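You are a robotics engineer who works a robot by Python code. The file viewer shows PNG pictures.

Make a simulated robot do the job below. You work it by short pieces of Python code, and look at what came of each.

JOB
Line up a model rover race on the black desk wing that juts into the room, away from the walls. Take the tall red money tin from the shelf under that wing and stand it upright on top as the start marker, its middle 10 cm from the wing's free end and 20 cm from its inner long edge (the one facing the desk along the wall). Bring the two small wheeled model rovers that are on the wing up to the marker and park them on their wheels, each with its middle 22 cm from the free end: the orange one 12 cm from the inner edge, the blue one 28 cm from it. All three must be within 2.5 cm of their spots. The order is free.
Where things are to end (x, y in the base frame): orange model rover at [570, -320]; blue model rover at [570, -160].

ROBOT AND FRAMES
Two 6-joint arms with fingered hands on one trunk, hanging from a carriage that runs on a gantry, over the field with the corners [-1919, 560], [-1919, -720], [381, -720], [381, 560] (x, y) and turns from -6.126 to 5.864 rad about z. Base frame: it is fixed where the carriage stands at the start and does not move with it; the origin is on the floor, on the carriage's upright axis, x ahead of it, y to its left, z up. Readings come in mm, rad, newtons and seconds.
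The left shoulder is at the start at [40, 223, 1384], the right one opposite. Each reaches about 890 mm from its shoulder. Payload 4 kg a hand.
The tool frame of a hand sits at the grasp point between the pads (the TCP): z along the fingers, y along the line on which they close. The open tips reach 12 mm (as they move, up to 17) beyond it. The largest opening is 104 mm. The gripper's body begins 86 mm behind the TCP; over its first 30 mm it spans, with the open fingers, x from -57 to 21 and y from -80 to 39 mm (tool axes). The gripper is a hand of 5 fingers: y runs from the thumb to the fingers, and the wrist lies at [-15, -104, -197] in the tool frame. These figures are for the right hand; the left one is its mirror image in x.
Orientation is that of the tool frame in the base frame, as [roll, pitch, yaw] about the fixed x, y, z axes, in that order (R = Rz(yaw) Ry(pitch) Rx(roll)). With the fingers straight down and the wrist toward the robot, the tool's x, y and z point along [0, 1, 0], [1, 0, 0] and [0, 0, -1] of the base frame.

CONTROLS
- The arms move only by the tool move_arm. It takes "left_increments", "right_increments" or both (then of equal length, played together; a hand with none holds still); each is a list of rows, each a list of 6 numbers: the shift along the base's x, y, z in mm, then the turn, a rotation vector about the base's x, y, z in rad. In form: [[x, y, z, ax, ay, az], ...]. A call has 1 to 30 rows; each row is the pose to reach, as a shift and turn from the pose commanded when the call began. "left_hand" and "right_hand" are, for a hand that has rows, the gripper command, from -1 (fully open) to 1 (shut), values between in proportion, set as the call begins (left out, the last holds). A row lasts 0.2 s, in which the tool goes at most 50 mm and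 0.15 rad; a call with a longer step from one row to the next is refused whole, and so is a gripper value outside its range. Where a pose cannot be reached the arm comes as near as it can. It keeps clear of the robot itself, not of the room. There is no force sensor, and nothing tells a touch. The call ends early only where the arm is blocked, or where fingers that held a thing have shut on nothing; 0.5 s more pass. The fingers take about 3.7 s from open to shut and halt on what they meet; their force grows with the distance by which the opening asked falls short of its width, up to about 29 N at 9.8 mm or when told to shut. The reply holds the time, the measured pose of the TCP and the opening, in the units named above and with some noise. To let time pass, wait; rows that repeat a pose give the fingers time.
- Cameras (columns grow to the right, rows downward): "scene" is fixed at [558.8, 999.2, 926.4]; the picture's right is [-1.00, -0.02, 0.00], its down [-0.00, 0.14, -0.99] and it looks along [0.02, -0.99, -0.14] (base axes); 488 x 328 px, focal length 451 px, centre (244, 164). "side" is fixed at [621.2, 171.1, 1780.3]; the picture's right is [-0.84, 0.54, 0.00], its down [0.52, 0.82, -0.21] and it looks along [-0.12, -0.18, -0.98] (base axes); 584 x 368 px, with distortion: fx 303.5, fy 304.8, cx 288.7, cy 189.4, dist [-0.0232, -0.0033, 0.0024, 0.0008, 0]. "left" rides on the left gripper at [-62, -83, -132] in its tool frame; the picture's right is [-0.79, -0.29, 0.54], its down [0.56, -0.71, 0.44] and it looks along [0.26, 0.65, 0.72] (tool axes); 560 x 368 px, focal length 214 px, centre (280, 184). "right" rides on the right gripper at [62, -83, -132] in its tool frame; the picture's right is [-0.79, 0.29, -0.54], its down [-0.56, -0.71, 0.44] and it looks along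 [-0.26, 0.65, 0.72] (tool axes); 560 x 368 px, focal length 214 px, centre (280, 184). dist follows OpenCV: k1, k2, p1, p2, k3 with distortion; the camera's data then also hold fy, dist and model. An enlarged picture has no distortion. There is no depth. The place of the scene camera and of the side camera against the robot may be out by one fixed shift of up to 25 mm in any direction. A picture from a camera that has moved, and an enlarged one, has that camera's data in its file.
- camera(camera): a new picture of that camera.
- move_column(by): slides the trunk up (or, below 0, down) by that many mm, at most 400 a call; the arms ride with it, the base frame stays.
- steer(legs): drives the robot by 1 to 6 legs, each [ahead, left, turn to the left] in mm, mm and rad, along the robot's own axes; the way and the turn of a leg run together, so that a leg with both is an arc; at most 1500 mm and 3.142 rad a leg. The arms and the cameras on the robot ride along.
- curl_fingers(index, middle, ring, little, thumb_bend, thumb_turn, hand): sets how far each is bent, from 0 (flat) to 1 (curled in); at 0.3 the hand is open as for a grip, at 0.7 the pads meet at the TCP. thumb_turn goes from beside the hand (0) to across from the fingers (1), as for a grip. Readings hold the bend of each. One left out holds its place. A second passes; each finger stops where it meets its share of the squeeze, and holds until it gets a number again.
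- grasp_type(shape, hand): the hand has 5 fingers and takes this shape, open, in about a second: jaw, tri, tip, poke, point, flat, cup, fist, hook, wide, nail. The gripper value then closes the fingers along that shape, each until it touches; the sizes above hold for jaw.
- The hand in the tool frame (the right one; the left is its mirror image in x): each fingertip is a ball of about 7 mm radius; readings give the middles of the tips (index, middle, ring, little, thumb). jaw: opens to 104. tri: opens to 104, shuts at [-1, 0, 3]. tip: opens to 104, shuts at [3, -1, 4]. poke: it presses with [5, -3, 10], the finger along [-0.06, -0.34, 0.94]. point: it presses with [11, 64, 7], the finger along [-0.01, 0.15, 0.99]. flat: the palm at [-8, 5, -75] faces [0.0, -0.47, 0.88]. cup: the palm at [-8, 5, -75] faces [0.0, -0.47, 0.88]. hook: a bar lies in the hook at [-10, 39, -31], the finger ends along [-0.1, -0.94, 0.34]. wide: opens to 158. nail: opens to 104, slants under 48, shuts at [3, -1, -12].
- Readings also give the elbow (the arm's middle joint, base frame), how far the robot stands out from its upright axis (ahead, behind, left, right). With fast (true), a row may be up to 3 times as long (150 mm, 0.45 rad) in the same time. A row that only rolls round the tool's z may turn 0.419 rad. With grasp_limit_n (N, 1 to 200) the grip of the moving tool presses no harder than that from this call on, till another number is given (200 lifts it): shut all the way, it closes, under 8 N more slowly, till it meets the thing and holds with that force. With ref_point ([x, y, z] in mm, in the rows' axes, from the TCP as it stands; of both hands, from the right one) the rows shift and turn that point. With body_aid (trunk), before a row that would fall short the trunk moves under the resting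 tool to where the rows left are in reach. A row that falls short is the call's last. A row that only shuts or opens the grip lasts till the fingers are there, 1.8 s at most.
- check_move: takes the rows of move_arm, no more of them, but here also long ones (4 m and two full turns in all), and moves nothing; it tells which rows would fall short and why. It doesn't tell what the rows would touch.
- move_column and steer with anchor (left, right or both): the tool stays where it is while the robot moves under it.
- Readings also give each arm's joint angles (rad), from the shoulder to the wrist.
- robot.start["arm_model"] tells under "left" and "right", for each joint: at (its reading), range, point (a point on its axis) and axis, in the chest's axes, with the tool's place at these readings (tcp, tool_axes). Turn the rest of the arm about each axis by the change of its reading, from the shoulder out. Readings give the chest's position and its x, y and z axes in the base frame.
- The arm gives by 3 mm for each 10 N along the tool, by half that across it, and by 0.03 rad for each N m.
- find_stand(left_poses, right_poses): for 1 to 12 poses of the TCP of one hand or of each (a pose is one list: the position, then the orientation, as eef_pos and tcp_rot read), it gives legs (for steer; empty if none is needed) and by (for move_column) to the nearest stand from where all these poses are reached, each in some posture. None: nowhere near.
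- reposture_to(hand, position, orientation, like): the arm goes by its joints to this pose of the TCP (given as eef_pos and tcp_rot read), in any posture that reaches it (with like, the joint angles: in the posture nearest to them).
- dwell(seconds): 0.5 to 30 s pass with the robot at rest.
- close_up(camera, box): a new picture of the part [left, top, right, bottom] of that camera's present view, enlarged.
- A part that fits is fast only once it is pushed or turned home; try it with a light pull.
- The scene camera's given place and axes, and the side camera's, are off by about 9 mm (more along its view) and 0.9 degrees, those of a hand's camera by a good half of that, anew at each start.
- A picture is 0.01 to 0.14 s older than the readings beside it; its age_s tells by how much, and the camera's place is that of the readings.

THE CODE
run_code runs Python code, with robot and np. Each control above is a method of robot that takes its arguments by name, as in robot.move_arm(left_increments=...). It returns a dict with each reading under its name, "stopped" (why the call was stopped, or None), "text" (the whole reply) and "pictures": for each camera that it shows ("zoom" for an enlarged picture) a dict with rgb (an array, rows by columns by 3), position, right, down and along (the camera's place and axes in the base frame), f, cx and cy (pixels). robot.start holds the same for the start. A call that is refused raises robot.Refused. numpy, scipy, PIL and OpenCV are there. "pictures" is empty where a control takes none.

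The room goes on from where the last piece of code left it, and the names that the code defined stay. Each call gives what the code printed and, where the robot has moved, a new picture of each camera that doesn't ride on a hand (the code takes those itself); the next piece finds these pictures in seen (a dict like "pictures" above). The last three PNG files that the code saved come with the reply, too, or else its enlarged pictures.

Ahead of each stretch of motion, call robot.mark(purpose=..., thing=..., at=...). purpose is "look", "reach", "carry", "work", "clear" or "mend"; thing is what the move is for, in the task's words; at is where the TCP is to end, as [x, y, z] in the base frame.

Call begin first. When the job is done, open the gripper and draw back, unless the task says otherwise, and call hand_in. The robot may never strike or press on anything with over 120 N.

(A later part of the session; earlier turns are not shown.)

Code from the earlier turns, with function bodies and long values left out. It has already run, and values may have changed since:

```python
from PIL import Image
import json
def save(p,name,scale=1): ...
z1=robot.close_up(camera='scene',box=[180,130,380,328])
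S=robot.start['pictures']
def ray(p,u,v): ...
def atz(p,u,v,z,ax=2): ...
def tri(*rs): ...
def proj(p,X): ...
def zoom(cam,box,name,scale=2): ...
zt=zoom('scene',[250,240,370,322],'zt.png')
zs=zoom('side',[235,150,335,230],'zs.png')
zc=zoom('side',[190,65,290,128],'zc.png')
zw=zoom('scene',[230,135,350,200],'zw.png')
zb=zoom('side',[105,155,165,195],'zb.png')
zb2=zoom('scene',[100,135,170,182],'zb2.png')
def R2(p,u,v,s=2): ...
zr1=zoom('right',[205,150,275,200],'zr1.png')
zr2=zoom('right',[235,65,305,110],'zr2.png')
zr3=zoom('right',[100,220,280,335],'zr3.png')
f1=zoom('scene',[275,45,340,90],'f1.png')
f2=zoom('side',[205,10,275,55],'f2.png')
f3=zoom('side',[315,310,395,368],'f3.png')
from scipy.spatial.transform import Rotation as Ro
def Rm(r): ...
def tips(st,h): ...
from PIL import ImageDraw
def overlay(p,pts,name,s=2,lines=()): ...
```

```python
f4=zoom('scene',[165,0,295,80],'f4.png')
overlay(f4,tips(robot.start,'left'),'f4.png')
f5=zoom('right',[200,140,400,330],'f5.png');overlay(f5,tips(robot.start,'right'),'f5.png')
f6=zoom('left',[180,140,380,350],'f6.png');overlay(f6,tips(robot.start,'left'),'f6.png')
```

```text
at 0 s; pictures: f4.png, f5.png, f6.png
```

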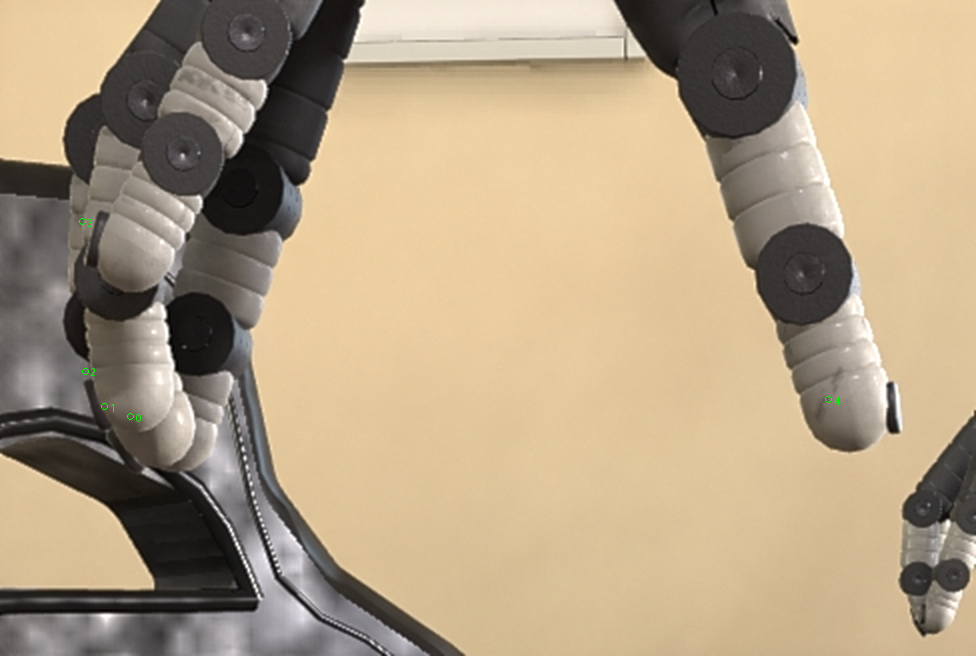

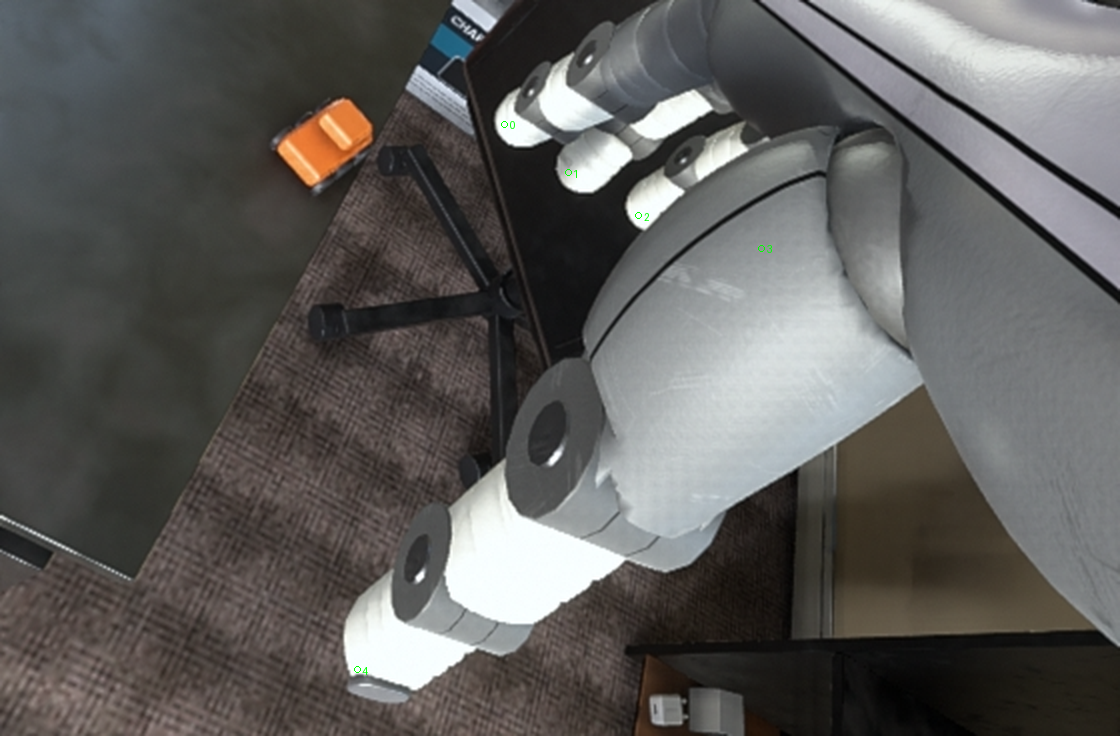

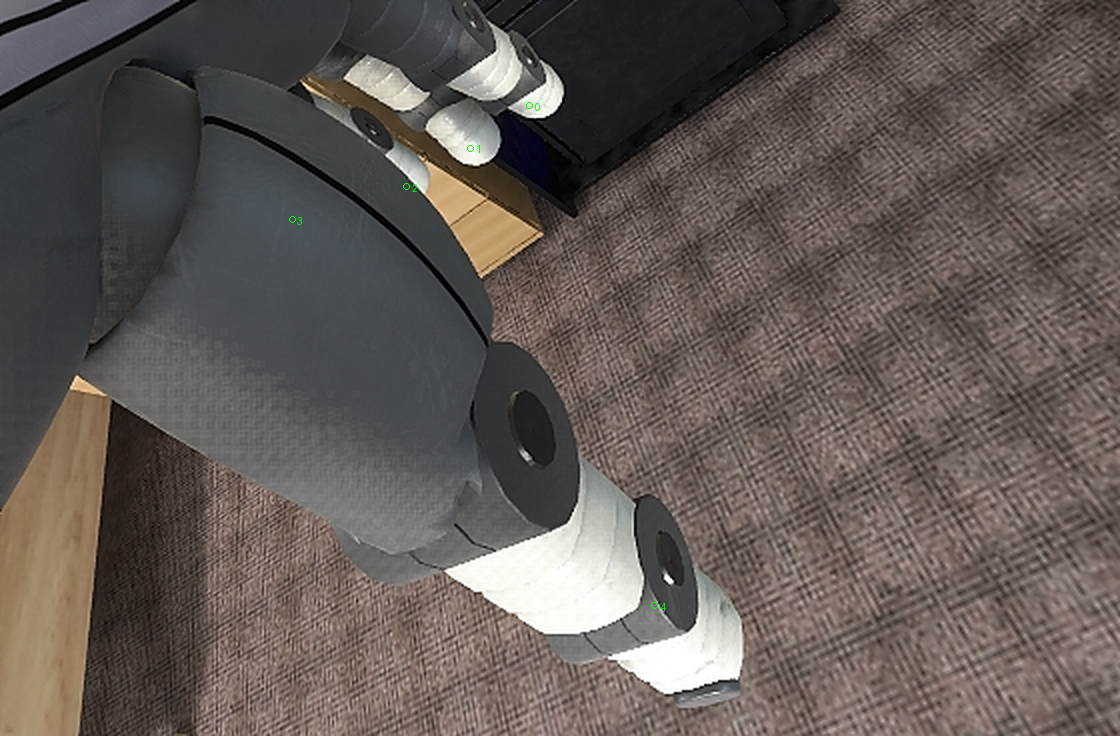

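```python
from scipy.optimize import least_squares
CAMS=['scene','side','right','left']
cal={c:np.zeros(6) for c in CAMS}
def corr(p,c,k=None):
    k=cal[c] if k is None else k
    Rc=np.array([p['right'],p['down'],p['along']]).T
    R2_=Rc@Ro.from_rotvec(k[3:]).as_matrix()
    q=dict(p); q['position']=np.array(p['position'])+Rc@k[:3]
    q['right'],q['down'],q['along']=R2_.T
    return q
TR,TL=tips(robot.start,'right'),tips(robot.start,'left')
known=[('scene',f1,767,524,TR[4]),('scene',f1,235,545,TR[0]),
('side',f2,916,303,TR[4]),('side',f2,403,643,TR[0]),('side',f2,338,572,TR[1]),
('side',f3,797,160,TL[4]),('side',f3,255,468,TL[0]),('side',f3,318,568,TL[1]),
('scene',f4,843,409,TL[4]),('scene',f4,135,256,TL[3]),('scene',f4,131,389,TL[2]),('scene',f4,153,428,TL[1]),('scene',f4,179,436,TL[0]),
('right',f5,522,120,TR[0]),('right',f5,585,166,TR[1]),('right',f5,652,205,TR[2]),('right',f5,395,637,TR[4]),
('left',f6,540,94,TL[0]),('left',f6,476,141,TL[1]),('left',f6,406,178,TL[2]),('left',f6,692,640,TL[4])]
obs={'ic':[('scene',zw,708,250),('side',zc,811,150),('right',zr3,561,443)],
'oc':[('scene',zw,905,420),('side',zs,891,120)],
'ocab':[('scene',zw,124,183),('side',zc,196,513),('right',zr1,638,312)],
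'bcab':[('scene',zb2,403,265),('side',zb,448,400),('right',zr2,570,266)],
'bw1':[('scene',zb2,444,383),('side',zb,605,468),('right',zr2,425,326)],
'bw2':[('scene',zb2,498,372),('side',zb,606,380),('right',zr2,474,395)],
'bw3':[('scene',zb2,550,362),('side',zb,607,295),('right',zr2,525,465)],
'ow1':[('scene',zw,88,249),('side',zc,200,601)],
'ow2':[('scene',zw,129,250),('side',zc,253,587)],
'ow3':[('scene',zw,170,251),('side',zc,306,575)],
'sfr':[('scene',zt,681,596),('side',zs,788,302)],
'tfl':[('scene',zt,388,569),('side',zs,623,373)]}
def px(u,v,s=2): return np.array([(u+0.5)/s-0.5,(v+0.5)/s-0.5])
def BA(extra=None):
    names=list(obs)
    X0=[tri(*[R2(p,u,v) for c,p,u,v in obs[n]])[0] for n in names]
    def res(x):
        k={c:x[6*i:6*i+6]*[1,1,1,1e-3,1e-3,1e-3] for i,c in enumerate(CAMS)}
        sh=x[24:27]; P=dict(zip(names,x[27:].reshape(-1,3))); r=[]
        for c in CAMS:
            Rc=np.array([S[c]['right'],S[c]['down'],S[c]['along']])
            if c in('scene','side'):
                r+=list((k[c][:3]-Rc@sh)/[5,5,9])+list(k[c][3:]/0.010)
            else: r+=list(k[c][:3]/[3,3,5])+list(k[c][3:]/0.006)
        r+=list(sh/10)
        for c,p,u,v,X in known:
            q=corr(p,c,k[c]); d=np.linalg.norm(X-q['position'])
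            r+=list((proj(q,X)-px(u,v))/p['f']*d/1.3)
        for n in names:
            for c,p,u,v in obs[n]:
                q=corr(p,c,k[c]); d=np.linalg.norm(P[n]-q['position'])
                r+=list((proj(q,P[n])-px(u,v))/p['f']*d/(0.9 if c in('scene','side') else 0.7+d*0.0015))
        r.append((P['ic'][2]-P['oc'][2])/1.0)
        r.append((P['ow2'][2]-P['bw2'][2])/0.7)
        if extra: r+=extra(P)
        return np.array(r)
    s=least_squares(res,np.r_[np.zeros(27),np.ravel(X0)])
    for i,c in enumerate(CAMS): cal[c]=s.x[6*i:6*i+6]*[1,1,1,1e-3,1e-3,1e-3]
    cov=np.linalg.inv(s.jac.T@s.jac); sd=np.sqrt(np.diag(cov))[27:].reshape(-1,3)
    P=dict(zip(names,s.x[27:].reshape(-1,3)))
    print('cost',s.cost,'n',len(s.fun)-len(s.x),'max',abs(s.fun).max(),'shift',s.x[24:27])
    for c in CAMS: print(c,cal[c])
    for n,e in zip(names,sd): print(n,P[n].round(1),e.round(1))
    return P
P=BA()
```

```text
cost 17.918820093433123 n 68 max 2.306463359748496 shift [2.935 9.033 0.394]
scene [ -7.341   1.362 -21.828  -0.003   0.001   0.014]
side [ 4.206  5.59  -0.276 -0.005  0.002 -0.002]
right [-4.375  1.565 -6.408 -0.001 -0.001 -0.001]
left [-3.078  1.815 11.532 -0.001  0.     0.002]
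ic [ 361.3 -437.6  741.7] [1.  1.4 1.2]
oc [360.1 -35.1 742. ] [1.1 1.1 1.2]
ocab [ 594.3 -414.5  772.7] [1.  1.3 1.3]
bcab [ 948.4 -340.2  771.5] [1.2 1.3 1.8]
bw1 [ 936.7 -324.4  747.7] [1.2 1.3 1.8]
bw2 [ 928.7 -339.6  748.2] [1.3 1.3 1.6]
bw3 [ 921.1 -354.8  748. ] [1.2 1.3 1.8]
ow1 [ 608.1 -401.5  748.7] [1.  1.5 1.5]
ow2 [ 591.7 -396.9  748.4] [1.  1.5 1.5]
ow3 [ 575.6 -391.2  748.9] [1.  1.5 1.4]
sfr [368.6 -55.  391.8] [1.9 2.2 2.3]
tfl [459.1 -68.1 394.7] [1.8 2.2 2.2]
at 0 s; pictures: none, as the robot has not moved
```

```python
def Z(c,p,u,v,z,ax=2,s=2): return atz(corr(p,c),*px(u,v,s),z,ax)
for n,(u,v) in dict(fl=(383,574),fr=(551,544),bl=(309,493),bookfr=(260,496),shelf=(681,596),shelfl=(0,598)).items(): print(n,Z('scene',zt,u,v,393))
print('top fl',Z('scene',zt,385,126,-66,1))
zz=Z('scene',zt,385,126,-66,1)[2]
for n,(u,v) in dict(fl=(385,126),fr=(555,102),bl=(309,68),br=(476,49)).items(): print(n,Z('scene',zt,u,v,zz))
print('side tin',Z('side',zs,623,378,393),Z('side',zs,698,293,393),Z('side',zs,568,336,393))
print('shelf l',Z('side',zs,285,614,393),'shelf r',Z('side',zs,788,302,393))
p1=z1['pictures']['zoom']
for n,(u,v) in dict(tl=(131,95),tr=(338,93),bl=(137,307),br=(334,306),outl=(122,95),outr=(348,93)).items(): print(n,Z('scene',p1,u,v,-42,1,1))
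print('book',Z('scene',p1,152,288,393,s=1),Z('scene',p1,247,285,393,s=1),Z('scene',zt,190,240,405))
# rovers
for n,(u,v) in dict(a=(343,410),b=(508,590),c=(575,235),d=(730,405)).items(): print('o',n,Z('right',zr1,u,v,749))
for n,(u,v) in dict(a=(400,385),b=(528,530),c=(727,368)).items(): print('obody',n,Z('right',zr1,u,v,760))
for n,(u,v) in dict(a=(412,256),b=(556,243),c=(555,491),d=(406,503)).items(): print('bbody',n,Z('side',zb,u,v,760))
for n,(u,v) in dict(a=(150,500),b=(298,463),c=(322,546),d=(168,578)).items(): print('obody',n,Z('side',zc,u,v,760))
print(json.dumps({k:(v.tolist() if hasattr(v,'tolist') else v) for k,v in robot.start.items() if k not in('pictures','arm_model','text')}))
```

```text
fl [460.781 -68.242 393.   ]
fr [404.436 -88.895 393.   ]
bl [ 479.98  -126.957  393.   ]
bookfr [ 496.521 -124.805  393.   ]
shelf [368.792 -52.767 393.   ]
shelfl [582.873 -52.644 393.   ]
top fl [460.813 -66.    542.447]
fl [460.813 -66.    542.447]
fr [404.771 -87.505 542.447]
bl [ 480.35  -122.24   542.447]
br [ 423.457 -140.68   542.447]
side tin [460.066 -66.372 393.   ] [404.728 -83.114 393.   ] [471.852 -99.33  393.   ]
shelf l [663.87  -55.121 393.   ] shelf r [368.971 -54.968 393.   ]
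tl [668.263 -42.    722.953]
tr [369.113 -42.    723.126]
bl [666.768 -42.    396.813]
br [370.144 -42.    397.578]
outl [681.352 -42.    723.073]
outr [354.754 -42.    722.993]
book [ 648.766 -114.308  393.   ] [ 495.625 -124.069  393.   ] [ 511.506 -324.654  405.   ]
o a [ 566.582 -388.401  749.   ]
o b [ 556.465 -421.091  749.   ]
o c [ 617.278 -402.815  749.   ]
o d [ 607.06  -436.188  749.   ]
obody a [ 567.674 -392.463  760.   ]
obody b [ 559.214 -417.838  760.   ]
obody c [ 603.672 -431.207  760.   ]
bbody a [ 945.452 -375.216  760.   ]
bbody b [ 921.343 -362.98   760.   ]
bbody c [ 942.923 -319.527  760.   ]
bbody d [ 967.495 -332.344  760.   ]
obody a [ 604.643 -433.741  760.   ]
obody b [ 559.    -419.904  760.   ]
obody c [ 566.599 -391.124  760.   ]
obody d [ 612.746 -407.447  760.   ]
{"stopped": null, "clock": 0.0, "left_eef_pos": [593.0, 425.3, 988.3], "left_tcp_rot": [-3.142, -0.001, 1.572], "left_gripper_width": 103.5, "left_shape": "jaw", "left_bend": [0.3, 0.3, 0.3, 0.3, 0.3, 0.98], "left_fingertips": [[-11.4, 58.5, 3.2], [9.7, 59.4, 3.7], [30.8, 58.9, 0.5], [55.2, 54.8, -18.5], [0.5, -59.2, 1.9]], "left_joint angles": [0.396, 0.408, 0.0, 1.524, 0.412, -1.279, -0.019], "left_elbow": [189.6, 359.0, 1103.0], "right_eef_pos": [392.2, -435.8, 987.3], "right_tcp_rot": [3.14, 0.001, 1.57], "right_gripper_width": 103.7, "right_shape": "jaw", "right_bend": [0.3, 0.3, 0.3, 0.3, 0.3, 0.98], "right_fingertips": [[10.9, 58.1, 2.5], [-10.5, 59.4, 4.4], [-31.4, 58.3, 0.8], [-55.2, 54.8, -18.3], [-0.1, -58.9, 1.7]], "right_joint angles": [-0.737, 1.389, 0.0, 2.138, 0.321, -0.625, 1.124], "right_elbow": [21.1, -560.1, 1317.7], "trunk travel left (down, up)": [-797.0, 3.0], "robot x, y, heading": [-4.2, -1.8, -0.005], "stands out": [668.0, 94.0, 487.0, 635.0], "chest position":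 [0.2, -0.8, 1383.8], "chest axes": [[1.0, 0.0, 0.0], [0.0, 1.0, 0.0], [0.0, 0.0, 1.0]]}
at 0 s; pictures: none, as the robot has not moved
```

```python
c1=zoom('side',[0,0,220,200],'c1.png')
c2=zoom('scene',[70,10,260,260],'c2.png')
save(S['side'],'sd.png',2)
```

```text
at 0 s; pictures: c1.png, c2.png, sd.png
```

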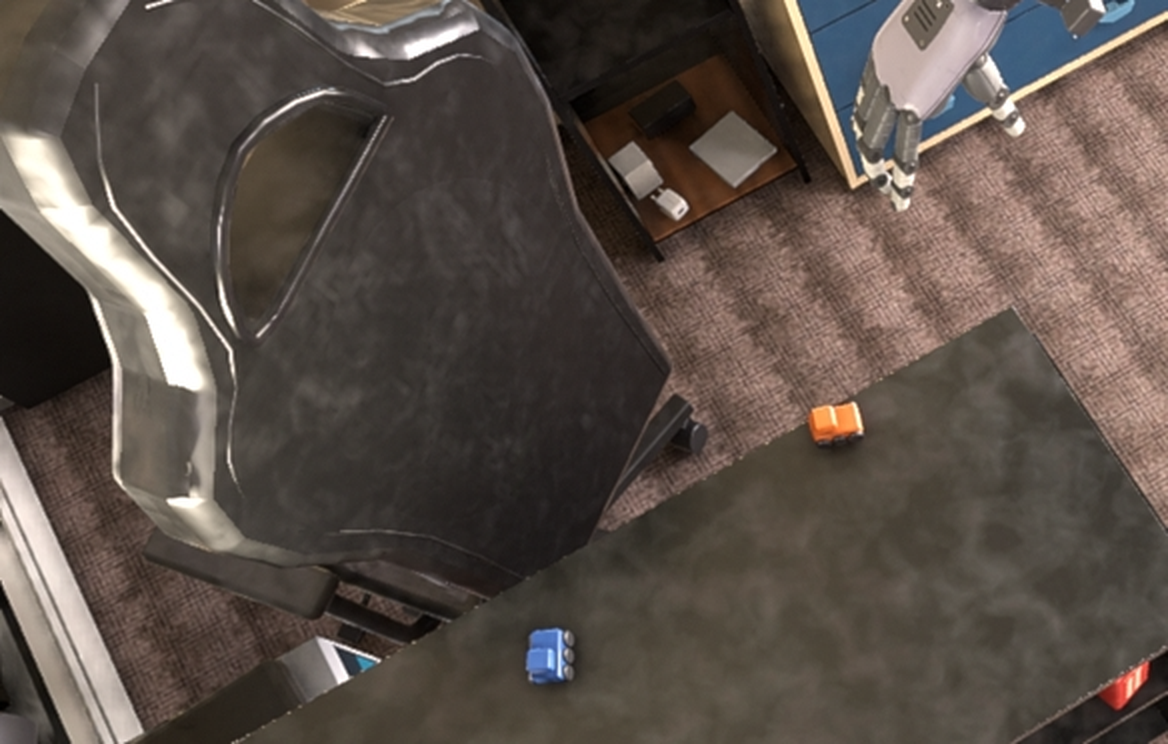

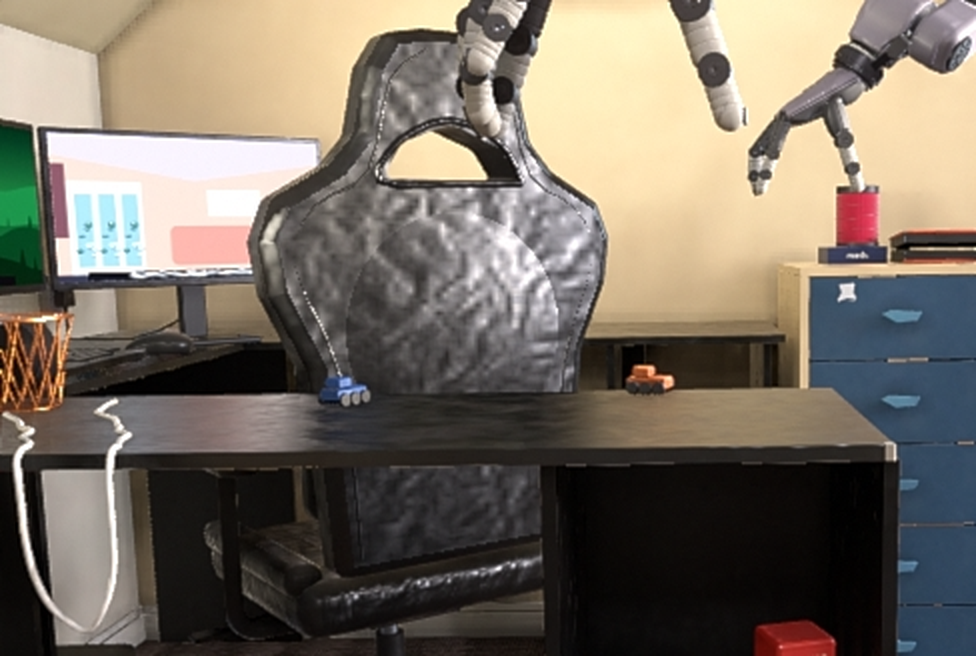

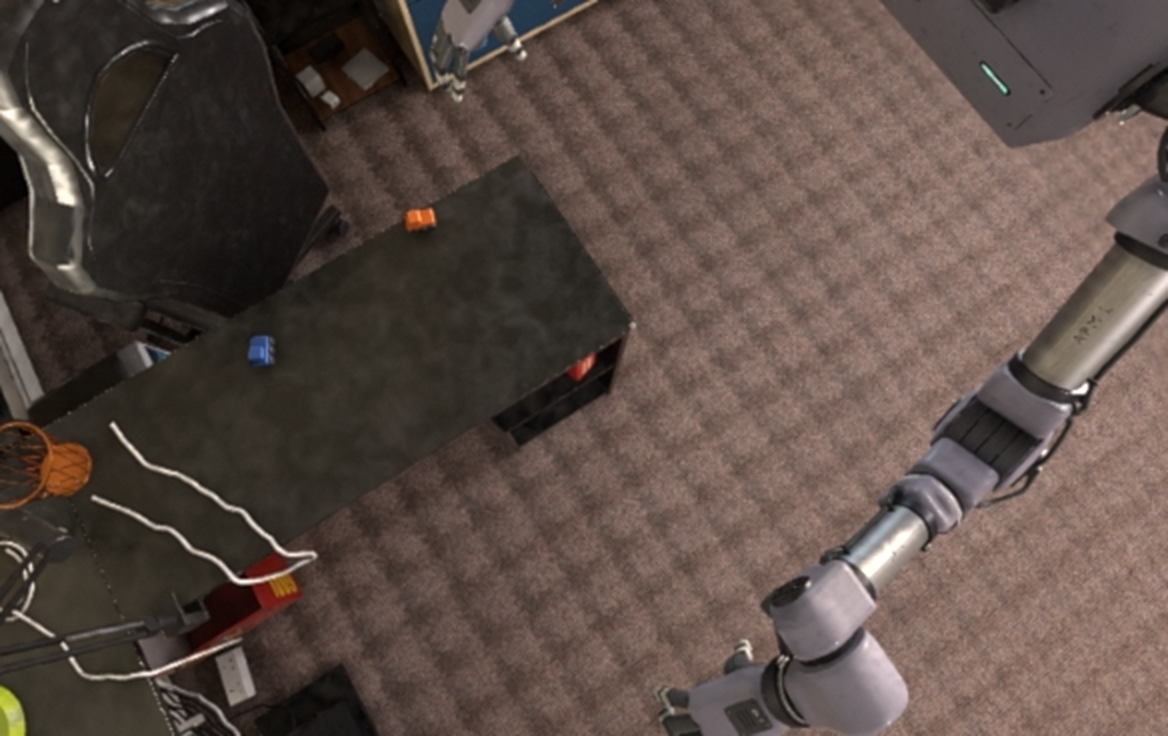

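```python
def T(*a): return tri(*[R2(corr(p,c),u,v) for c,p,u,v in a])
print('hole L',T(('scene',c2,378,184),('side',c1,250,341)))
print('hole R',T(('scene',c2,522,184),('side',c1,387,118)))
print('shoulder L',T(('scene',c2,270,235),('side',c1,185,505)))
print('shoulder R',T(('scene',c2,598,208),('side',c1,520,45)))
print('cable end',Z('side',S['side'],113,424,742),Z('side',S['side'],315,555,742))
AM=robot.start['arm_model']
def fk(h,q):
    m=AM[h]; R=np.eye(3); t=np.zeros(3); pts=[]
    for i in range(7):
        p=np.array(m['point'][i]); pts.append(R@p+t)
        a=np.array(m['axis'][i])
        if not a.any(): continue
        a=a/np.linalg.norm(a); th=q[i]-m['at'][i]
        K=np.array([[0,-a[2],a[1]],[a[2],0,-a[0]],[-a[1],a[0],0]])
        Ri=np.eye(3)+np.sin(th)*K+(1-np.cos(th))*K@K
        t=t+R@(p-Ri@p); R=R@Ri
    return R@np.array(m['tcp'])+t, R@np.array(m['tool_axes']).T, np.array(pts)
IDX=[0,1,3,4,5,6]
def Rz(a): return Ro.from_rotvec([0,0,a]).as_matrix()
def ik(h,pos,R,stand,q0):
    # stand: x,y,z,heading of chest
    Rb=Rz(stand[3]); pl=Rb.T@(np.array(pos)-stand[:3]); Rl=Rb.T@R
    rg=np.array(AM[h]['range'])[IDX]
    def f(x):
        q=np.zeros(7);q[IDX]=x; p,Rr,_=fk(h,q)
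        return np.r_[p-pl,300*Ro.from_matrix(Rr@Rl.T).as_rotvec()]
    s=least_squares(f,np.clip(np.array(q0)[IDX],rg[:,0]+1e-3,rg[:,1]-1e-3),bounds=(rg[:,0],rg[:,1]),max_nfev=60)
    q=np.zeros(7);q[IDX]=s.x
    return q,np.linalg.norm(s.fun),fk(h,q)[2]@Rb.T+stand[:3]
def Rdown(deg):
    a=np.radians(deg); y=np.array([np.cos(a),np.sin(a),0]); z=np.array([0,0,-1.]); return np.array([np.cross(y,z),y,z]).T
def Rside(deg,pitch):
    a=np.radians(deg);p=np.radians(pitch); y=np.array([np.cos(a),np.sin(a),0]); z=np.array([np.sin(a)*np.cos(p),-np.cos(a)*np.cos(p),-np.sin(p)]); return np.array([np.cross(y,z),y,z]).T
qR0=np.array(AM['right']['at']);qL0=np.array(AM['left']['at'])
def show(h,pos,R,stand,q0,l=''):
    q,e,p=ik(h,pos,R,np.array(stand,float),q0); print(l,stand,'err %.1f'%e,q.round(2),'elb',p[3].round(),'wr',p[5].round()); return q
for st in ([0,0,1250,0],[0,0,1200,0],[100,50,1250,0]):
    show('right',[586,-412,756],Rdown(-17),st,qR0,'o pick'); show('right',[570,-320,756],Rdown(0),st,qR0,'o put')
for st in ([300,0,1250,0],[375,0,1250,0],[375,100,1250,0],[375,100,1150,0]):
    show('right',[944,-347,756],Rdown(-27),st,qR0,'b pick')
    show('left',[944,-347,756],Rdown(-27),st,qL0,'b pick L')
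for st in ([0,100,1250,0],[100,150,1250,0],[200,200,1250,0],[375,100,1250,0]):
    show('right',[570,-160,756],Rdown(-90),st,qR0,'b put -90');show('right',[570,-160,756],Rdown(0),st,qR0,'b put 0')
```

```text
hole L (array([ 949.692, -576.749, 1005.069]), [0.3, 0.3])
hole R (array([ 772.625, -703.006, 1008.193]), [1.0, 1.0])
shoulder L (array([1082.545, -529.965,  939.109]), [0.4, 0.4])
shoulder R (array([ 658.329, -747.621,  973.884]), [7.0, 7.0])
cable end [1227.826 -377.74   742.   ] [1025.254    7.796  742.   ]
o pick [0, 0, 1250, 0] err 0.0 [ 0.33  0.25  0.    1.32  0.07 -1.03  0.27] elb [ 177. -308.  945.] wr [ 482. -396.  953.]
o put [0, 0, 1250, 0] err 108.2 [-1.15  2.57  0.    1.74 -0.28 -0.34  2.84] elb [ 316. -410. 1340.] wr [ 441. -339. 1060.]
o pick [0, 0, 1200, 0] err 64.2 [-1.15  2.45  0.    1.67  0.06 -0.36  2.66] elb [ 295. -442. 1280.] wr [ 460. -395. 1014.]
o put [0, 0, 1200, 0] err 61.6 [-1.15  2.57  0.    1.7  -0.36 -0.33  2.92] elb [ 316. -410. 1290.] wr [ 445. -343. 1011.]
o pick [100, 50, 1250, 0] err 0.0 [ 0.    0.48  0.    1.65  0.25 -1.03  0.39] elb [ 170. -332.  945.] wr [ 482. -396.  953.]
o put [100, 50, 1250, 0] err 0.0 [-0.06  0.34  0.    1.81  0.29 -1.1   0.09] elb [ 152. -288.  924.] wr [ 466. -335.  953.]
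b pick [300, 0, 1250, 0] err 0.0 [ 0.52  0.06  0.    1.04 -0.26 -0.99  0.54] elb [ 537. -243.  967.] wr [ 844. -313.  953.]
b pick L [300, 0, 1250, 0] err 192.5 [ 0.97 -0.4   0.    0.03  2.86  0.21 -3.  ] elb [ 618.   89. 1095.] wr [813. -88. 916.]
b pick [375, 0, 1250, 0] err 0.0 [ 0.27  0.07  0.    1.42 -0.23 -1.12  0.51] elb [ 537. -248.  928.] wr [ 844. -313.  953.]
b pick L [375, 0, 1250, 0] err 196.5 [ 0.9  -0.4   0.    0.03  2.86  0.18 -3.  ] elb [ 681.   89. 1076.] wr [863. -88. 884.]
b pick [375, 100, 1250, 0] err 0.0 [ 0.3   0.3   0.    1.33  0.01 -1.05  0.47] elb [ 541. -223.  944.] wr [ 844. -313.  953.]
b pick L [375, 100, 1250, 0] err 287.9 [ 0.86 -0.4   0.    0.03  2.86  0.06 -3.  ] elb [ 674.  189. 1065.] wr [848.  12. 865.]
b pick [375, 100, 1150, 0] err 12.2 [-1.15  2.43  0.    1.67  0.25 -0.41  2.59] elb [ 665. -348. 1228.] wr [ 840. -313.  965.]
b pick L [375, 100, 1150, 0] err 312.9 [ 0.98 -0.4   0.    0.03  2.86  0.15 -2.99] elb [695. 189. 999.] wr [892.  12. 822.]
b put -90 [0, 100, 1250, 0] err 0.0 [ 0.56 -0.21  0.    0.89 -0.82 -1.56  1.74] elb [244. -52. 980.] wr [555. -56. 953.]
b put 0 [0, 100, 1250, 0] err 121.0 [-1.15  2.57  0.    1.8  -0.38 -0.41  2.94] elb [ 316. -310. 1340.] wr [ 419. -227. 1055.]
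b put -90 [100, 150, 1250, 0] err 0.0 [ 0.23 -0.16  0.    1.4  -0.8  -1.64  1.55] elb [246. -19. 926.] wr [555. -56. 953.]
b put 0 [100, 150, 1250, 0] err 89.2 [-1.15  2.39  0.    1.96 -0.25 -0.51  2.62] elb [ 383. -307. 1325.] wr [ 470. -193. 1045.]
b put -90 [200, 200, 1250, 0] err 0.0 [-0.06 -0.05  0.    1.76 -0.7  -1.67  1.48] elb [250.  -4. 905.] wr [555. -56. 953.]
b put 0 [200, 200, 1250, 0] err 0.0 [-0.39  0.43  0.    2.08  0.25 -1.01  0.24] elb [ 148. -166.  949.] wr [ 466. -175.  953.]
b put -90 [375, 100, 1250, 0] err 30.6 [-0.57 -0.4   0.    2.09 -0.95 -1.4   1.46] elb [268.  11. 968.] wr [563. -89. 947.]
b put 0 [375, 100, 1250, 0] err 0.0 [-0.9  -0.07  0.    2.38 -0.   -0.84 -0.07] elb [ 165.  -98. 1013.] wr [ 466. -175.  953.]
at 0 s; pictures: none, as the robot has not moved
```

```python
from scipy.spatial.transform import Slerp
def follow(h,q,wps,stand,n=8,verbose=True):
    stand=np.array(stand,float); Rb=Rz(stand[3])
    p,R,_=fk(h,q); p=Rb@p+stand[:3]; R=Rb@R
    for (p2,R2_) in wps:
        sl=Slerp([0,1],Ro.from_matrix([R,R2_])); worst=0; dq=0
        for t in np.linspace(0,1,n+1)[1:]:
            qn,e,pts=ik(h,p+(np.array(p2)-p)*t,sl(t).as_matrix(),stand,q); worst=max(worst,e); dq=max(dq,abs(qn-q).max()); q=qn
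        if verbose: print('  ',np.round(p2),'err %.1f dq %.2f'%(worst,dq),q.round(2),'elb',pts[3].round(),'j5',pts[4].round(),'wr',pts[5].round())
        p,R=np.array(p2,float),R2_
    return q
for st in ([0,100,1000,0],[-50,0,1000,0],[50,100,1000,0],[100,150,1000,0],[0,0,1000,0],[100,150,1000,-0.5],[0,100,950,0],[0,100,1050,0]):
    print(st)
    Rg=Rside(8,12)
    follow('left',qL0,[([430,60,530],Rg),([442,-105,505],Rg),([430,40,525],Rg),([430,20,900],Rg),([450,-240,852],Rside(-10,12))],st)
```

```text
[0, 100, 1000, 0]
   [430  60 530] err 0.0 dq 0.20 [-0.22 -0.29  0.    1.71  1.14 -0.81 -0.08] elb [ -1. 226. 671.] j5 [ 95. 222. 634.] wr [299. 240. 556.]
   [ 442 -105  505] err 43.5 dq 0.15 [ 0.08 -0.4   0.    1.02  1.59 -0.66 -0.72] elb [ 96. 189. 687.] j5 [170. 158. 621.] wr [328.  94. 484.]
   [430  40 525] err 38.8 dq 0.14 [-0.21 -0.33  0.    1.68  1.12 -0.8  -0.12] elb [  2. 211. 675.] j5 [ 98. 205. 636.] wr [299. 220. 551.]
   [430  20 900] err 103.9 dq 0.15 [ 0.23 -0.4   0.    2.41  0.71 -1.62  0.86] elb [142. 189. 699.] j5 [217. 209. 767.] wr [360. 304. 904.]
   [ 450 -240  852] err 221.7 dq 1.33 [ 1.25 -0.4   0.    0.03  1.69 -1.04 -0.46] elb [350. 189. 928.] j5 [429. 149. 874.] wr [594.  60. 761.]
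[-50, 0, 1000, 0]
   [430  60 530] err 0.0 dq 0.20 [-0.08  0.01  0.    1.63  1.37 -0.78  0.01] elb [ -7. 226. 655.] j5 [ 91. 226. 622.] wr [299. 240. 556.]
   [ 442 -105  505] err 0.0 dq 0.06 [ 0.02 -0.35  0.    1.35  1.17 -0.69 -0.22] elb [ 26. 104. 678.] j5 [117.  87. 632.] wr [311.  75. 531.]
   [430  40 525] err 0.0 dq 0.05 [-0.08 -0.04  0.    1.61  1.33 -0.78 -0.01] elb [ -6. 208. 655.] j5 [ 92. 207. 621.] wr [299. 220. 551.]
   [430  20 900] err 12.3 dq 0.18 [ 0.29 -0.4   0.    2.42  0.54 -1.61  0.9 ] elb [109.  89. 705.] j5 [180. 110. 778.] wr [306. 212. 924.]
   [ 450 -240  852] err 144.5 dq 0.18 [ 0.58 -0.4   0.    1.49  1.   -1.35  0.44] elb [190.  89. 752.] j5 [289.  74. 776.] wr [503.  78. 826.]
[50, 100, 1000, 0]
   [430  60 530] err 0.0 dq 0.21 [-0.36 -0.31  0.    1.82  1.16 -0.84 -0.13] elb [  4. 218. 682.] j5 [ 99. 217. 642.] wr [299. 240. 556.]
   [ 442 -105  505] err 56.0 dq 0.15 [-0.06 -0.4   0.    1.13  1.61 -0.72 -0.77] elb [101. 189. 682.] j5 [174. 161. 614.] wr [329. 102. 471.]
   [430  40 525] err 50.3 dq 0.13 [-0.35 -0.36  0.    1.78  1.14 -0.84 -0.18] elb [  8. 202. 687.] j5 [102. 199. 644.] wr [299. 220. 551.]
   [430  20 900] err 117.0 dq 0.18 [ 0.14 -0.4   0.    2.51  0.77 -1.65  0.85] elb [163. 189. 690.] j5 [237. 213. 758.] wr [379. 311. 894.]
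   [ 450 -240  852] err 260.7 dq 0.32 [ 0.54 -0.4   0.    1.34  1.21 -1.34  0.21] elb [278. 189. 743.] j5 [379. 168. 748.] wr [597. 147. 754.]
[100, 150, 1000, 0]
   [430  60 530] err 17.1 dq 0.34 [-0.46 -0.4   0.    1.81  1.23 -0.88 -0.32] elb [ 25. 239. 703.] j5 [115. 236. 652.] wr [303. 253. 541.]
   [ 442 -105  505] err 79.4 dq 0.95 [ 0.39 -0.4   0.    0.03  2.42 -0.96 -1.68] elb [288. 239. 718.] j5 [298. 199. 623.] wr [333.  74. 447.]
   [430  40 525] err 130.4 dq 0.04 [ 0.37 -0.21  0.    0.03  2.36 -1.22 -1.52] elb [289. 301. 697.] j5 [299. 281. 596.] wr [335. 193. 398.]
   [430  20 900] err 369.7 dq 0.24 [ 0.94 -0.4   0.    0.03  2.2  -1.18 -1.04] elb [414. 239. 838.] j5 [473. 199. 763.] wr [593.  83. 622.]
   [ 450 -240  852] err 350.9 dq 0.16 [ 1.1  -0.4   0.    0.03  1.8  -1.15 -0.66] elb [436. 239. 883.] j5 [505. 199. 817.] wr [650. 104. 683.]
[0, 0, 1000, 0]
   [430  60 530] err 0.0 dq 0.21 [-0.22  0.01  0.    1.76  1.38 -0.78 -0.  ] elb [ -7. 227. 658.] j5 [ 91. 227. 624.] wr [299. 240. 556.]
   [ 442 -105  505] err 0.0 dq 0.06 [-0.14 -0.39  0.    1.5   1.14 -0.74 -0.24] elb [ 27.  92. 681.] j5 [118.  78. 634.] wr [311.  75. 531.]
   [430  40 525] err 0.0 dq 0.05 [-0.22 -0.05  0.    1.74  1.34 -0.79 -0.03] elb [ -5. 207. 658.] j5 [ 93. 206. 623.] wr [299. 220. 551.]
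   [430  20 900] err 29.2 dq 0.17 [ 0.22 -0.4   0.    2.51  0.59 -1.66  0.91] elb [138.  89. 697.] j5 [207. 113. 771.] wr [329. 219. 919.]
   [ 450 -240  852] err 168.1 dq 0.16 [ 0.44 -0.4   0.    1.71  1.02 -1.45  0.48] elb [202.  89. 726.] j5 [300.  82. 756.] wr [510. 103. 816.]
[100, 150, 1000, -0.5]
   [430  60 530] err 0.0 dq 0.62 [-0.67 -0.16  0.    2.02  1.58 -0.35 -0.34] elb [ 50. 367. 716.] j5 [130. 327. 664.] wr [299. 240. 556.]
   [ 442 -105  505] err 15.3 dq 0.14 [-0.36 -0.4   0.    1.58  1.81 -0.35 -0.83] elb [106. 248. 693.] j5 [173. 198. 633.] wr [314.  79. 514.]
   [430  40 525] err 12.4 dq 0.12 [-0.64 -0.22  0.    1.98  1.55 -0.37 -0.36] elb [ 50. 344. 713.] j5 [129. 304. 661.] wr [299. 220. 551.]
   [430  20 900] err 154.3 dq 0.33 [-0.1  -0.4   0.    2.51  0.52 -1.15  0.78] elb [176. 210. 682.] j5 [265. 189. 730.] wr [457. 208. 833.]
   [ 450 -240  852] err 178.4 dq 0.16 [ 0.28 -0.4   0.    1.96  0.76 -1.22  0.6 ] elb [280. 153. 704.] j5 [366. 109. 741.] wr [567.  65. 816.]
[0, 100, 950, 0]
   [430  60 530] err 0.0 dq 0.15 [-0.25 -0.37  0.    1.89  0.97 -0.91  0.06] elb [-11. 200. 631.] j5 [ 90. 201. 607.] wr [299. 240. 556.]
   [ 442 -105  505] err 73.4 dq 0.14 [ 0.04 -0.4   0.    1.18  1.47 -0.73 -0.55] elb [ 84. 189. 635.] j5 [167. 163. 578.] wr [343. 115. 457.]
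   [430  40 525] err 66.9 dq 0.13 [-0.24 -0.4   0.    1.84  0.97 -0.9   0.01] elb [ -7. 189. 635.] j5 [ 93. 187. 608.] wr [301. 223. 549.]
   [430  20 900] err 107.5 dq 0.16 [ 0.4  -0.4   0.    2.44  0.68 -1.75  1.01] elb [191. 189. 670.] j5 [251. 210. 752.] wr [363. 308. 913.]
   [ 450 -240  852] err 230.9 dq 1.42 [ 1.38 -0.4   0.    0.03  1.63 -1.06 -0.29] elb [357. 189. 919.] j5 [442. 149. 875.] wr [621.  63. 784.]
[0, 100, 1050, 0]
   [430  60 530] err 0.0 dq 0.28 [-0.16 -0.22  0.    1.51  1.34 -0.75 -0.27] elb [ 18. 249. 713.] j5 [108. 242. 663.] wr [299. 240. 556.]
   [ 442 -105  505] err 11.0 dq 0.16 [ 0.12 -0.4   0.    0.89  1.68 -0.59 -0.86] elb [107. 189. 739.] j5 [173. 155. 667.] wr [315.  78. 519.]
   [430  40 525] err 8.2 dq 0.14 [-0.14 -0.25  0.    1.46  1.34 -0.73 -0.31] elb [ 23. 237. 716.] j5 [111. 226. 663.] wr [299. 220. 551.]
   [430  20 900] err 97.4 dq 0.21 [ 0.09 -0.4   0.    2.36  0.75 -1.49  0.71] elb [ 97. 189. 737.] j5 [185. 208. 790.] wr [355. 296. 896.]
   [ 450 -240  852] err 208.4 dq 1.18 [ 1.13 -0.4   0.    0.03  1.75 -1.01 -0.61] elb [339. 189. 942.] j5 [411. 149. 879.] wr [561.  56. 749.]
at 0 s; pictures: none, as the robot has not moved
```

```python
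import itertools,time
def margin(h,q):
    rg=np.array(AM[h]['range'])[IDX]; x=q[IDX]
    return min(np.min(x-rg[:,0]),np.min(rg[:,1]-x),q[3]-0.5,abs(q[5]))
def evalpath(h,q,wps):
    m=9;out=[]
    for p,R,st in wps:
        q,e,pts=ik(h,p,R,np.array(st,float),q)
        if e>1: return -1,out
        m=min(m,margin(h,q)); out.append((q,pts))
    return m,out
t0=time.time();res=[]
qn=np.array([0,0.2,0,1.6,1.2,-0.8,0])
Rg=Rside(8,12)
for x,y,hd in itertools.product([-200,-100,0,100,200],[-200,-100,0,100,200,300],[0,-0.3,-0.6,-0.9,-1.2]):
    lo=[x,y,950,hd];hi=[x,y,1300,hd]
    m,o=evalpath('left',qn,[([425,60,530],Rg,lo),([442,-105,505],Rg,lo)])
    if m<0.15: continue
    for yaw in (8,30,55):
        m2,o2=evalpath('left',o[-1][0],[([450,-240,852],Rside(yaw,12),hi)])
        if m2>0: res.append((round(min(m,m2),2),x,y,hd,yaw,o[0][0].round(2),o[1][0].round(2),o2[0][0].round(2)))
res.sort(key=lambda r:-r[0])
for r in res[:40]: print(*r)
print(time.time()-t0)
```

```text
0.46 -200 -200 -0.3 8 [ 0.03  0.79  0.    1.18  2.4  -0.74 -0.29] [ 0.12  0.42  0.    1.36  1.79 -0.56  0.01] [ 0.23  0.1   0.    1.32  1.36 -0.52  0.13]
0.39 -100 300 -1.2 8 [-0.56  0.58  0.    2.04  2.15  0.67 -0.1 ] [-0.06  0.29  0.    1.63  2.23  0.47 -0.46] [ 0.35  0.11  0.    1.15  1.95  0.39 -0.36]
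0.37 -200 200 -1.2 30 [-0.79  0.96  0.    1.91  1.98  0.8   0.51] [-0.21  0.62  0.    1.61  2.22  0.44 -0.08] [ 0.29  0.22  0.    1.22  1.96  0.74 -0.23]
0.36 -200 -200 -0.6 8 [-0.52  0.86  0.    1.18  0.21  0.76  2.06] [-0.24  0.56  0.    1.25 -0.24  0.48  2.19] [-0.02  0.31  0.    1.2  -0.64  0.36  2.33]
0.34 -100 300 -1.2 30 [-0.56  0.58  0.    2.04  2.15  0.67 -0.1 ] [-0.06  0.29  0.    1.63  2.23  0.47 -0.46] [ 0.51 -0.06  0.    0.92  1.61  0.84 -0.08]
0.32 0 300 -1.2 8 [-0.64  0.22  0.    2.17  1.98  0.56 -0.29] [-0.17  0.04  0.    1.78  2.06  0.48 -0.55] [ 0.22 -0.08  0.    1.34  1.84  0.47 -0.43]
0.31 -200 200 -1.2 8 [-0.79  0.96  0.    1.91  1.98  0.8   0.51] [-0.21  0.62  0.    1.61  2.22  0.44 -0.08] [ 0.2   0.4   0.    1.25  2.22  0.31 -0.34]
0.3 -200 -100 -0.3 8 [ 0.01  0.61  0.    1.45  2.01 -0.55 -0.02] [ 0.18  0.17  0.    1.39  1.42 -0.53  0.16] [ 0.33 -0.1   0.    1.18  1.21 -0.45  0.09]
0.29 -200 -100 -0.6 8 [-0.44  0.73  0.    1.4   0.11  0.49  2.02] [-0.1   0.37  0.    1.26 -0.54  0.36  2.31] [ 0.12  0.13  0.    1.09 -0.8   0.29  2.31]
0.29 -100 200 -1.2 8 [-0.86  0.73  0.    2.11  1.91  0.81  0.28] [-0.33  0.45  0.    1.84  2.17  0.54 -0.24] [ 0.05  0.25  0.    1.51  2.2   0.44 -0.47]
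0.29 -100 200 -1.2 30 [-0.86  0.73  0.    2.11  1.91  0.81  0.28] [-0.33  0.45  0.    1.84  2.17  0.54 -0.24] [ 0.15  0.03  0.    1.44  1.84  0.82 -0.31]
0.29 -100 200 -1.2 55 [-0.86  0.73  0.    2.11  1.91  0.81  0.28] [-0.33  0.45  0.    1.84  2.17  0.54 -0.24] [ 0.42 -0.11  0.    1.05  1.62  1.29 -0.07]
0.27 -200 200 -1.2 55 [-0.79  0.96  0.    1.91  1.98  0.8   0.51] [-0.21  0.62  0.    1.61  2.22  0.44 -0.08] [0.59 0.06 0.   0.77 1.72 1.18 0.03]
0.27 -200 300 -1.2 8 [-0.46  0.79  0.    1.84  2.2   0.61  0.1 ] [ 0.08  0.45  0.    1.39  2.29  0.35 -0.34] [0.57 0.21 0.   0.77 1.61 0.27 0.07]
0.24 -200 -200 0 8 [ 0.46  0.4   0.    0.96  1.8  -0.99 -0.15] [ 0.44  0.08  0.    1.03  1.51 -0.81 -0.1 ] [ 0.5  -0.16  0.    0.91  1.35 -0.67 -0.16]
0.24 -100 100 -0.9 30 [-0.78  0.73  0.    2.08  1.77  0.5   0.33] [-0.3   0.38  0.    1.82  2.39  0.24 -0.56] [ 0.05 -0.15  0.    1.53  1.78  0.54 -0.44]
0.24 0 200 -1.2 8 [-0.92  0.33  0.    2.24  1.69  0.63  0.1 ] [-0.43  0.16  0.    1.98  2.02  0.51 -0.38] [-0.07  0.02  0.    1.67  2.04  0.47 -0.54]
0.22 -200 0 -0.9 30 [-0.87  1.    0.    1.79  1.45  0.65  0.99] [-0.35  0.67  0.    1.71  1.92  0.22  0.21] [ 0.01  0.22  0.    1.57  2.14  0.54 -0.43]
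0.22 -200 0 -0.9 55 [-0.87  1.    0.    1.79  1.45  0.65  0.99] [-0.35  0.67  0.    1.71  1.92  0.22  0.21] [ 0.16 -0.01  0.    1.43  1.77  0.96 -0.26]
0.2 -200 -200 -0.3 55 [ 0.03  0.79  0.    1.18  2.4  -0.74 -0.29] [ 0.12  0.42  0.    1.36  1.79 -0.56  0.01] [ 0.11 -0.2   0.    1.45  1.78  0.4  -0.51]
0.19 0 200 -1.2 30 [-0.92  0.33  0.    2.24  1.69  0.63  0.1 ] [-0.43  0.16  0.    1.98  2.02  0.51 -0.38] [ 0.05 -0.21  0.    1.54  1.6   0.83 -0.3 ]
0.18 -100 -100 -0.3 8 [-0.32  0.74  0.    1.73  2.33 -0.36 -0.24] [-0.12  0.12  0.    1.73  1.26 -0.5   0.27] [ 0.03 -0.22  0.    1.55  0.99 -0.5   0.2 ]
0.18 -100 100 -0.9 8 [-0.78  0.73  0.    2.08  1.77  0.5   0.33] [-0.3   0.38  0.    1.82  2.39  0.24 -0.56] [ 0.03  0.14  0.    1.51  2.56  0.18 -0.97]
0.18 0 100 -0.9 8 [-0.92  0.4   0.    2.22  1.51  0.39  0.27] [-0.47  0.15  0.    1.99  2.24  0.21 -0.64] [-0.16 -0.07  0.    1.7   2.39  0.18 -1.  ]
0.17 -200 0 -0.3 8 [ 0.06  0.34  0.    1.56  1.49 -0.52  0.27] [ 0.26 -0.05  0.    1.29  1.2  -0.48  0.16] [ 0.51 -0.23  0.    0.87  1.36 -0.32 -0.17]
0.17 -100 200 -0.9 8 [-0.5   0.54  0.    2.02  2.24  0.36 -0.27] [-0.07  0.19  0.    1.62  2.59  0.2  -0.94] [ 0.27 -0.04  0.    1.24  2.19  0.17 -0.77]
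0.17 0 200 -0.9 8 [-0.67  0.26  0.    2.17  2.09  0.28 -0.4 ] [-0.25 -0.03  0.    1.8   2.42  0.18 -1.  ] [ 0.09 -0.23  0.    1.44  2.03  0.2  -0.8 ]
0.16 -100 -200 0 8 [ 0.07  0.52  0.    1.45  1.9  -0.84 -0.02] [ 0.09  0.09  0.    1.52  1.39 -0.8   0.09] [ 0.12 -0.24  0.    1.43  1.1  -0.75  0.04]
0.16 0 300 -1.2 30 [-0.64  0.22  0.    2.17  1.98  0.56 -0.29] [-0.17  0.04  0.    1.78  2.06  0.48 -0.55] [ 0.39 -0.24  0.    1.06  1.47  0.92 -0.12]
0.14 -200 100 -0.6 30 [-0.16  0.38  0.    1.72  1.05 -0.19  0.76] [ 0.17  0.01  0.    1.38  0.89 -0.23  0.55] [ 0.49 -0.26  0.    0.89  1.36  0.37 -0.09]
0.14 -100 200 -0.9 30 [-0.5   0.54  0.    2.02  2.24  0.36 -0.27] [-0.07  0.19  0.    1.62  2.59  0.2  -0.94] [ 0.35 -0.26  0.    1.11  1.48  0.62 -0.2 ]
0.11 -200 -200 -0.3 30 [ 0.03  0.79  0.    1.18  2.4  -0.74 -0.29] [ 0.12  0.42  0.    1.36  1.79 -0.56  0.01] [ 0.13 -0.15  0.    1.36  0.44 -0.11  0.85]
0.1 0 200 -1.2 55 [-0.92  0.33  0.    2.24  1.69  0.63  0.1 ] [-0.43  0.16  0.    1.98  2.02  0.51 -0.38] [ 0.33 -0.3   0.    1.13  1.43  1.36 -0.06]
0.09 -200 -100 0 8 [ 0.36  0.21  0.    1.2   1.55 -0.86  0.02] [ 0.44 -0.11  0.    1.03  1.33 -0.71 -0.09] [ 0.65 -0.29  0.    0.59  1.52 -0.53 -0.44]
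0.09 -200 100 -0.6 8 [-0.16  0.38  0.    1.72  1.05 -0.19  0.76] [ 0.17  0.01  0.    1.38  0.89 -0.23  0.55] [ 0.49 -0.14  0.    0.93  1.22 -0.09  0.09]
0.09 0 -200 0 8 [-0.26  0.7   0.    1.72  2.17 -0.67 -0.16] [-0.21  0.12  0.    1.82  1.4  -0.77  0.11] [-0.18 -0.31  0.    1.74  1.05 -0.84  0.01]
0.08 -200 0 -0.9 8 [-0.87  1.    0.    1.79  1.45  0.65  0.99] [-0.35  0.67  0.    1.71  1.92  0.22  0.21] [ 0.    0.46  0.    1.43  2.68  0.08 -0.77]
0.08 -100 100 -0.9 55 [-0.78  0.73  0.    2.08  1.77  0.5   0.33] [-0.3   0.38  0.    1.82  2.39  0.24 -0.56] [ 0.26 -0.32  0.    1.22  1.41  1.05 -0.14]
0.07 -200 -200 0 30 [ 0.46  0.4   0.    0.96  1.8  -0.99 -0.15] [ 0.44  0.08  0.    1.03  1.51 -0.81 -0.1 ] [ 0.3  -0.33  0.    1.15  0.98 -0.26  0.11]
0.06 -100 100 -0.6 8 [-0.41  0.24  0.    1.95  0.8  -0.16  0.86] [-0.07 -0.15  0.    1.64  0.69 -0.25  0.59] [ 0.21 -0.34  0.    1.23  0.52 -0.08  0.58]
4.683037996292114
at 0 s; pictures: none, as the robot has not moved
```

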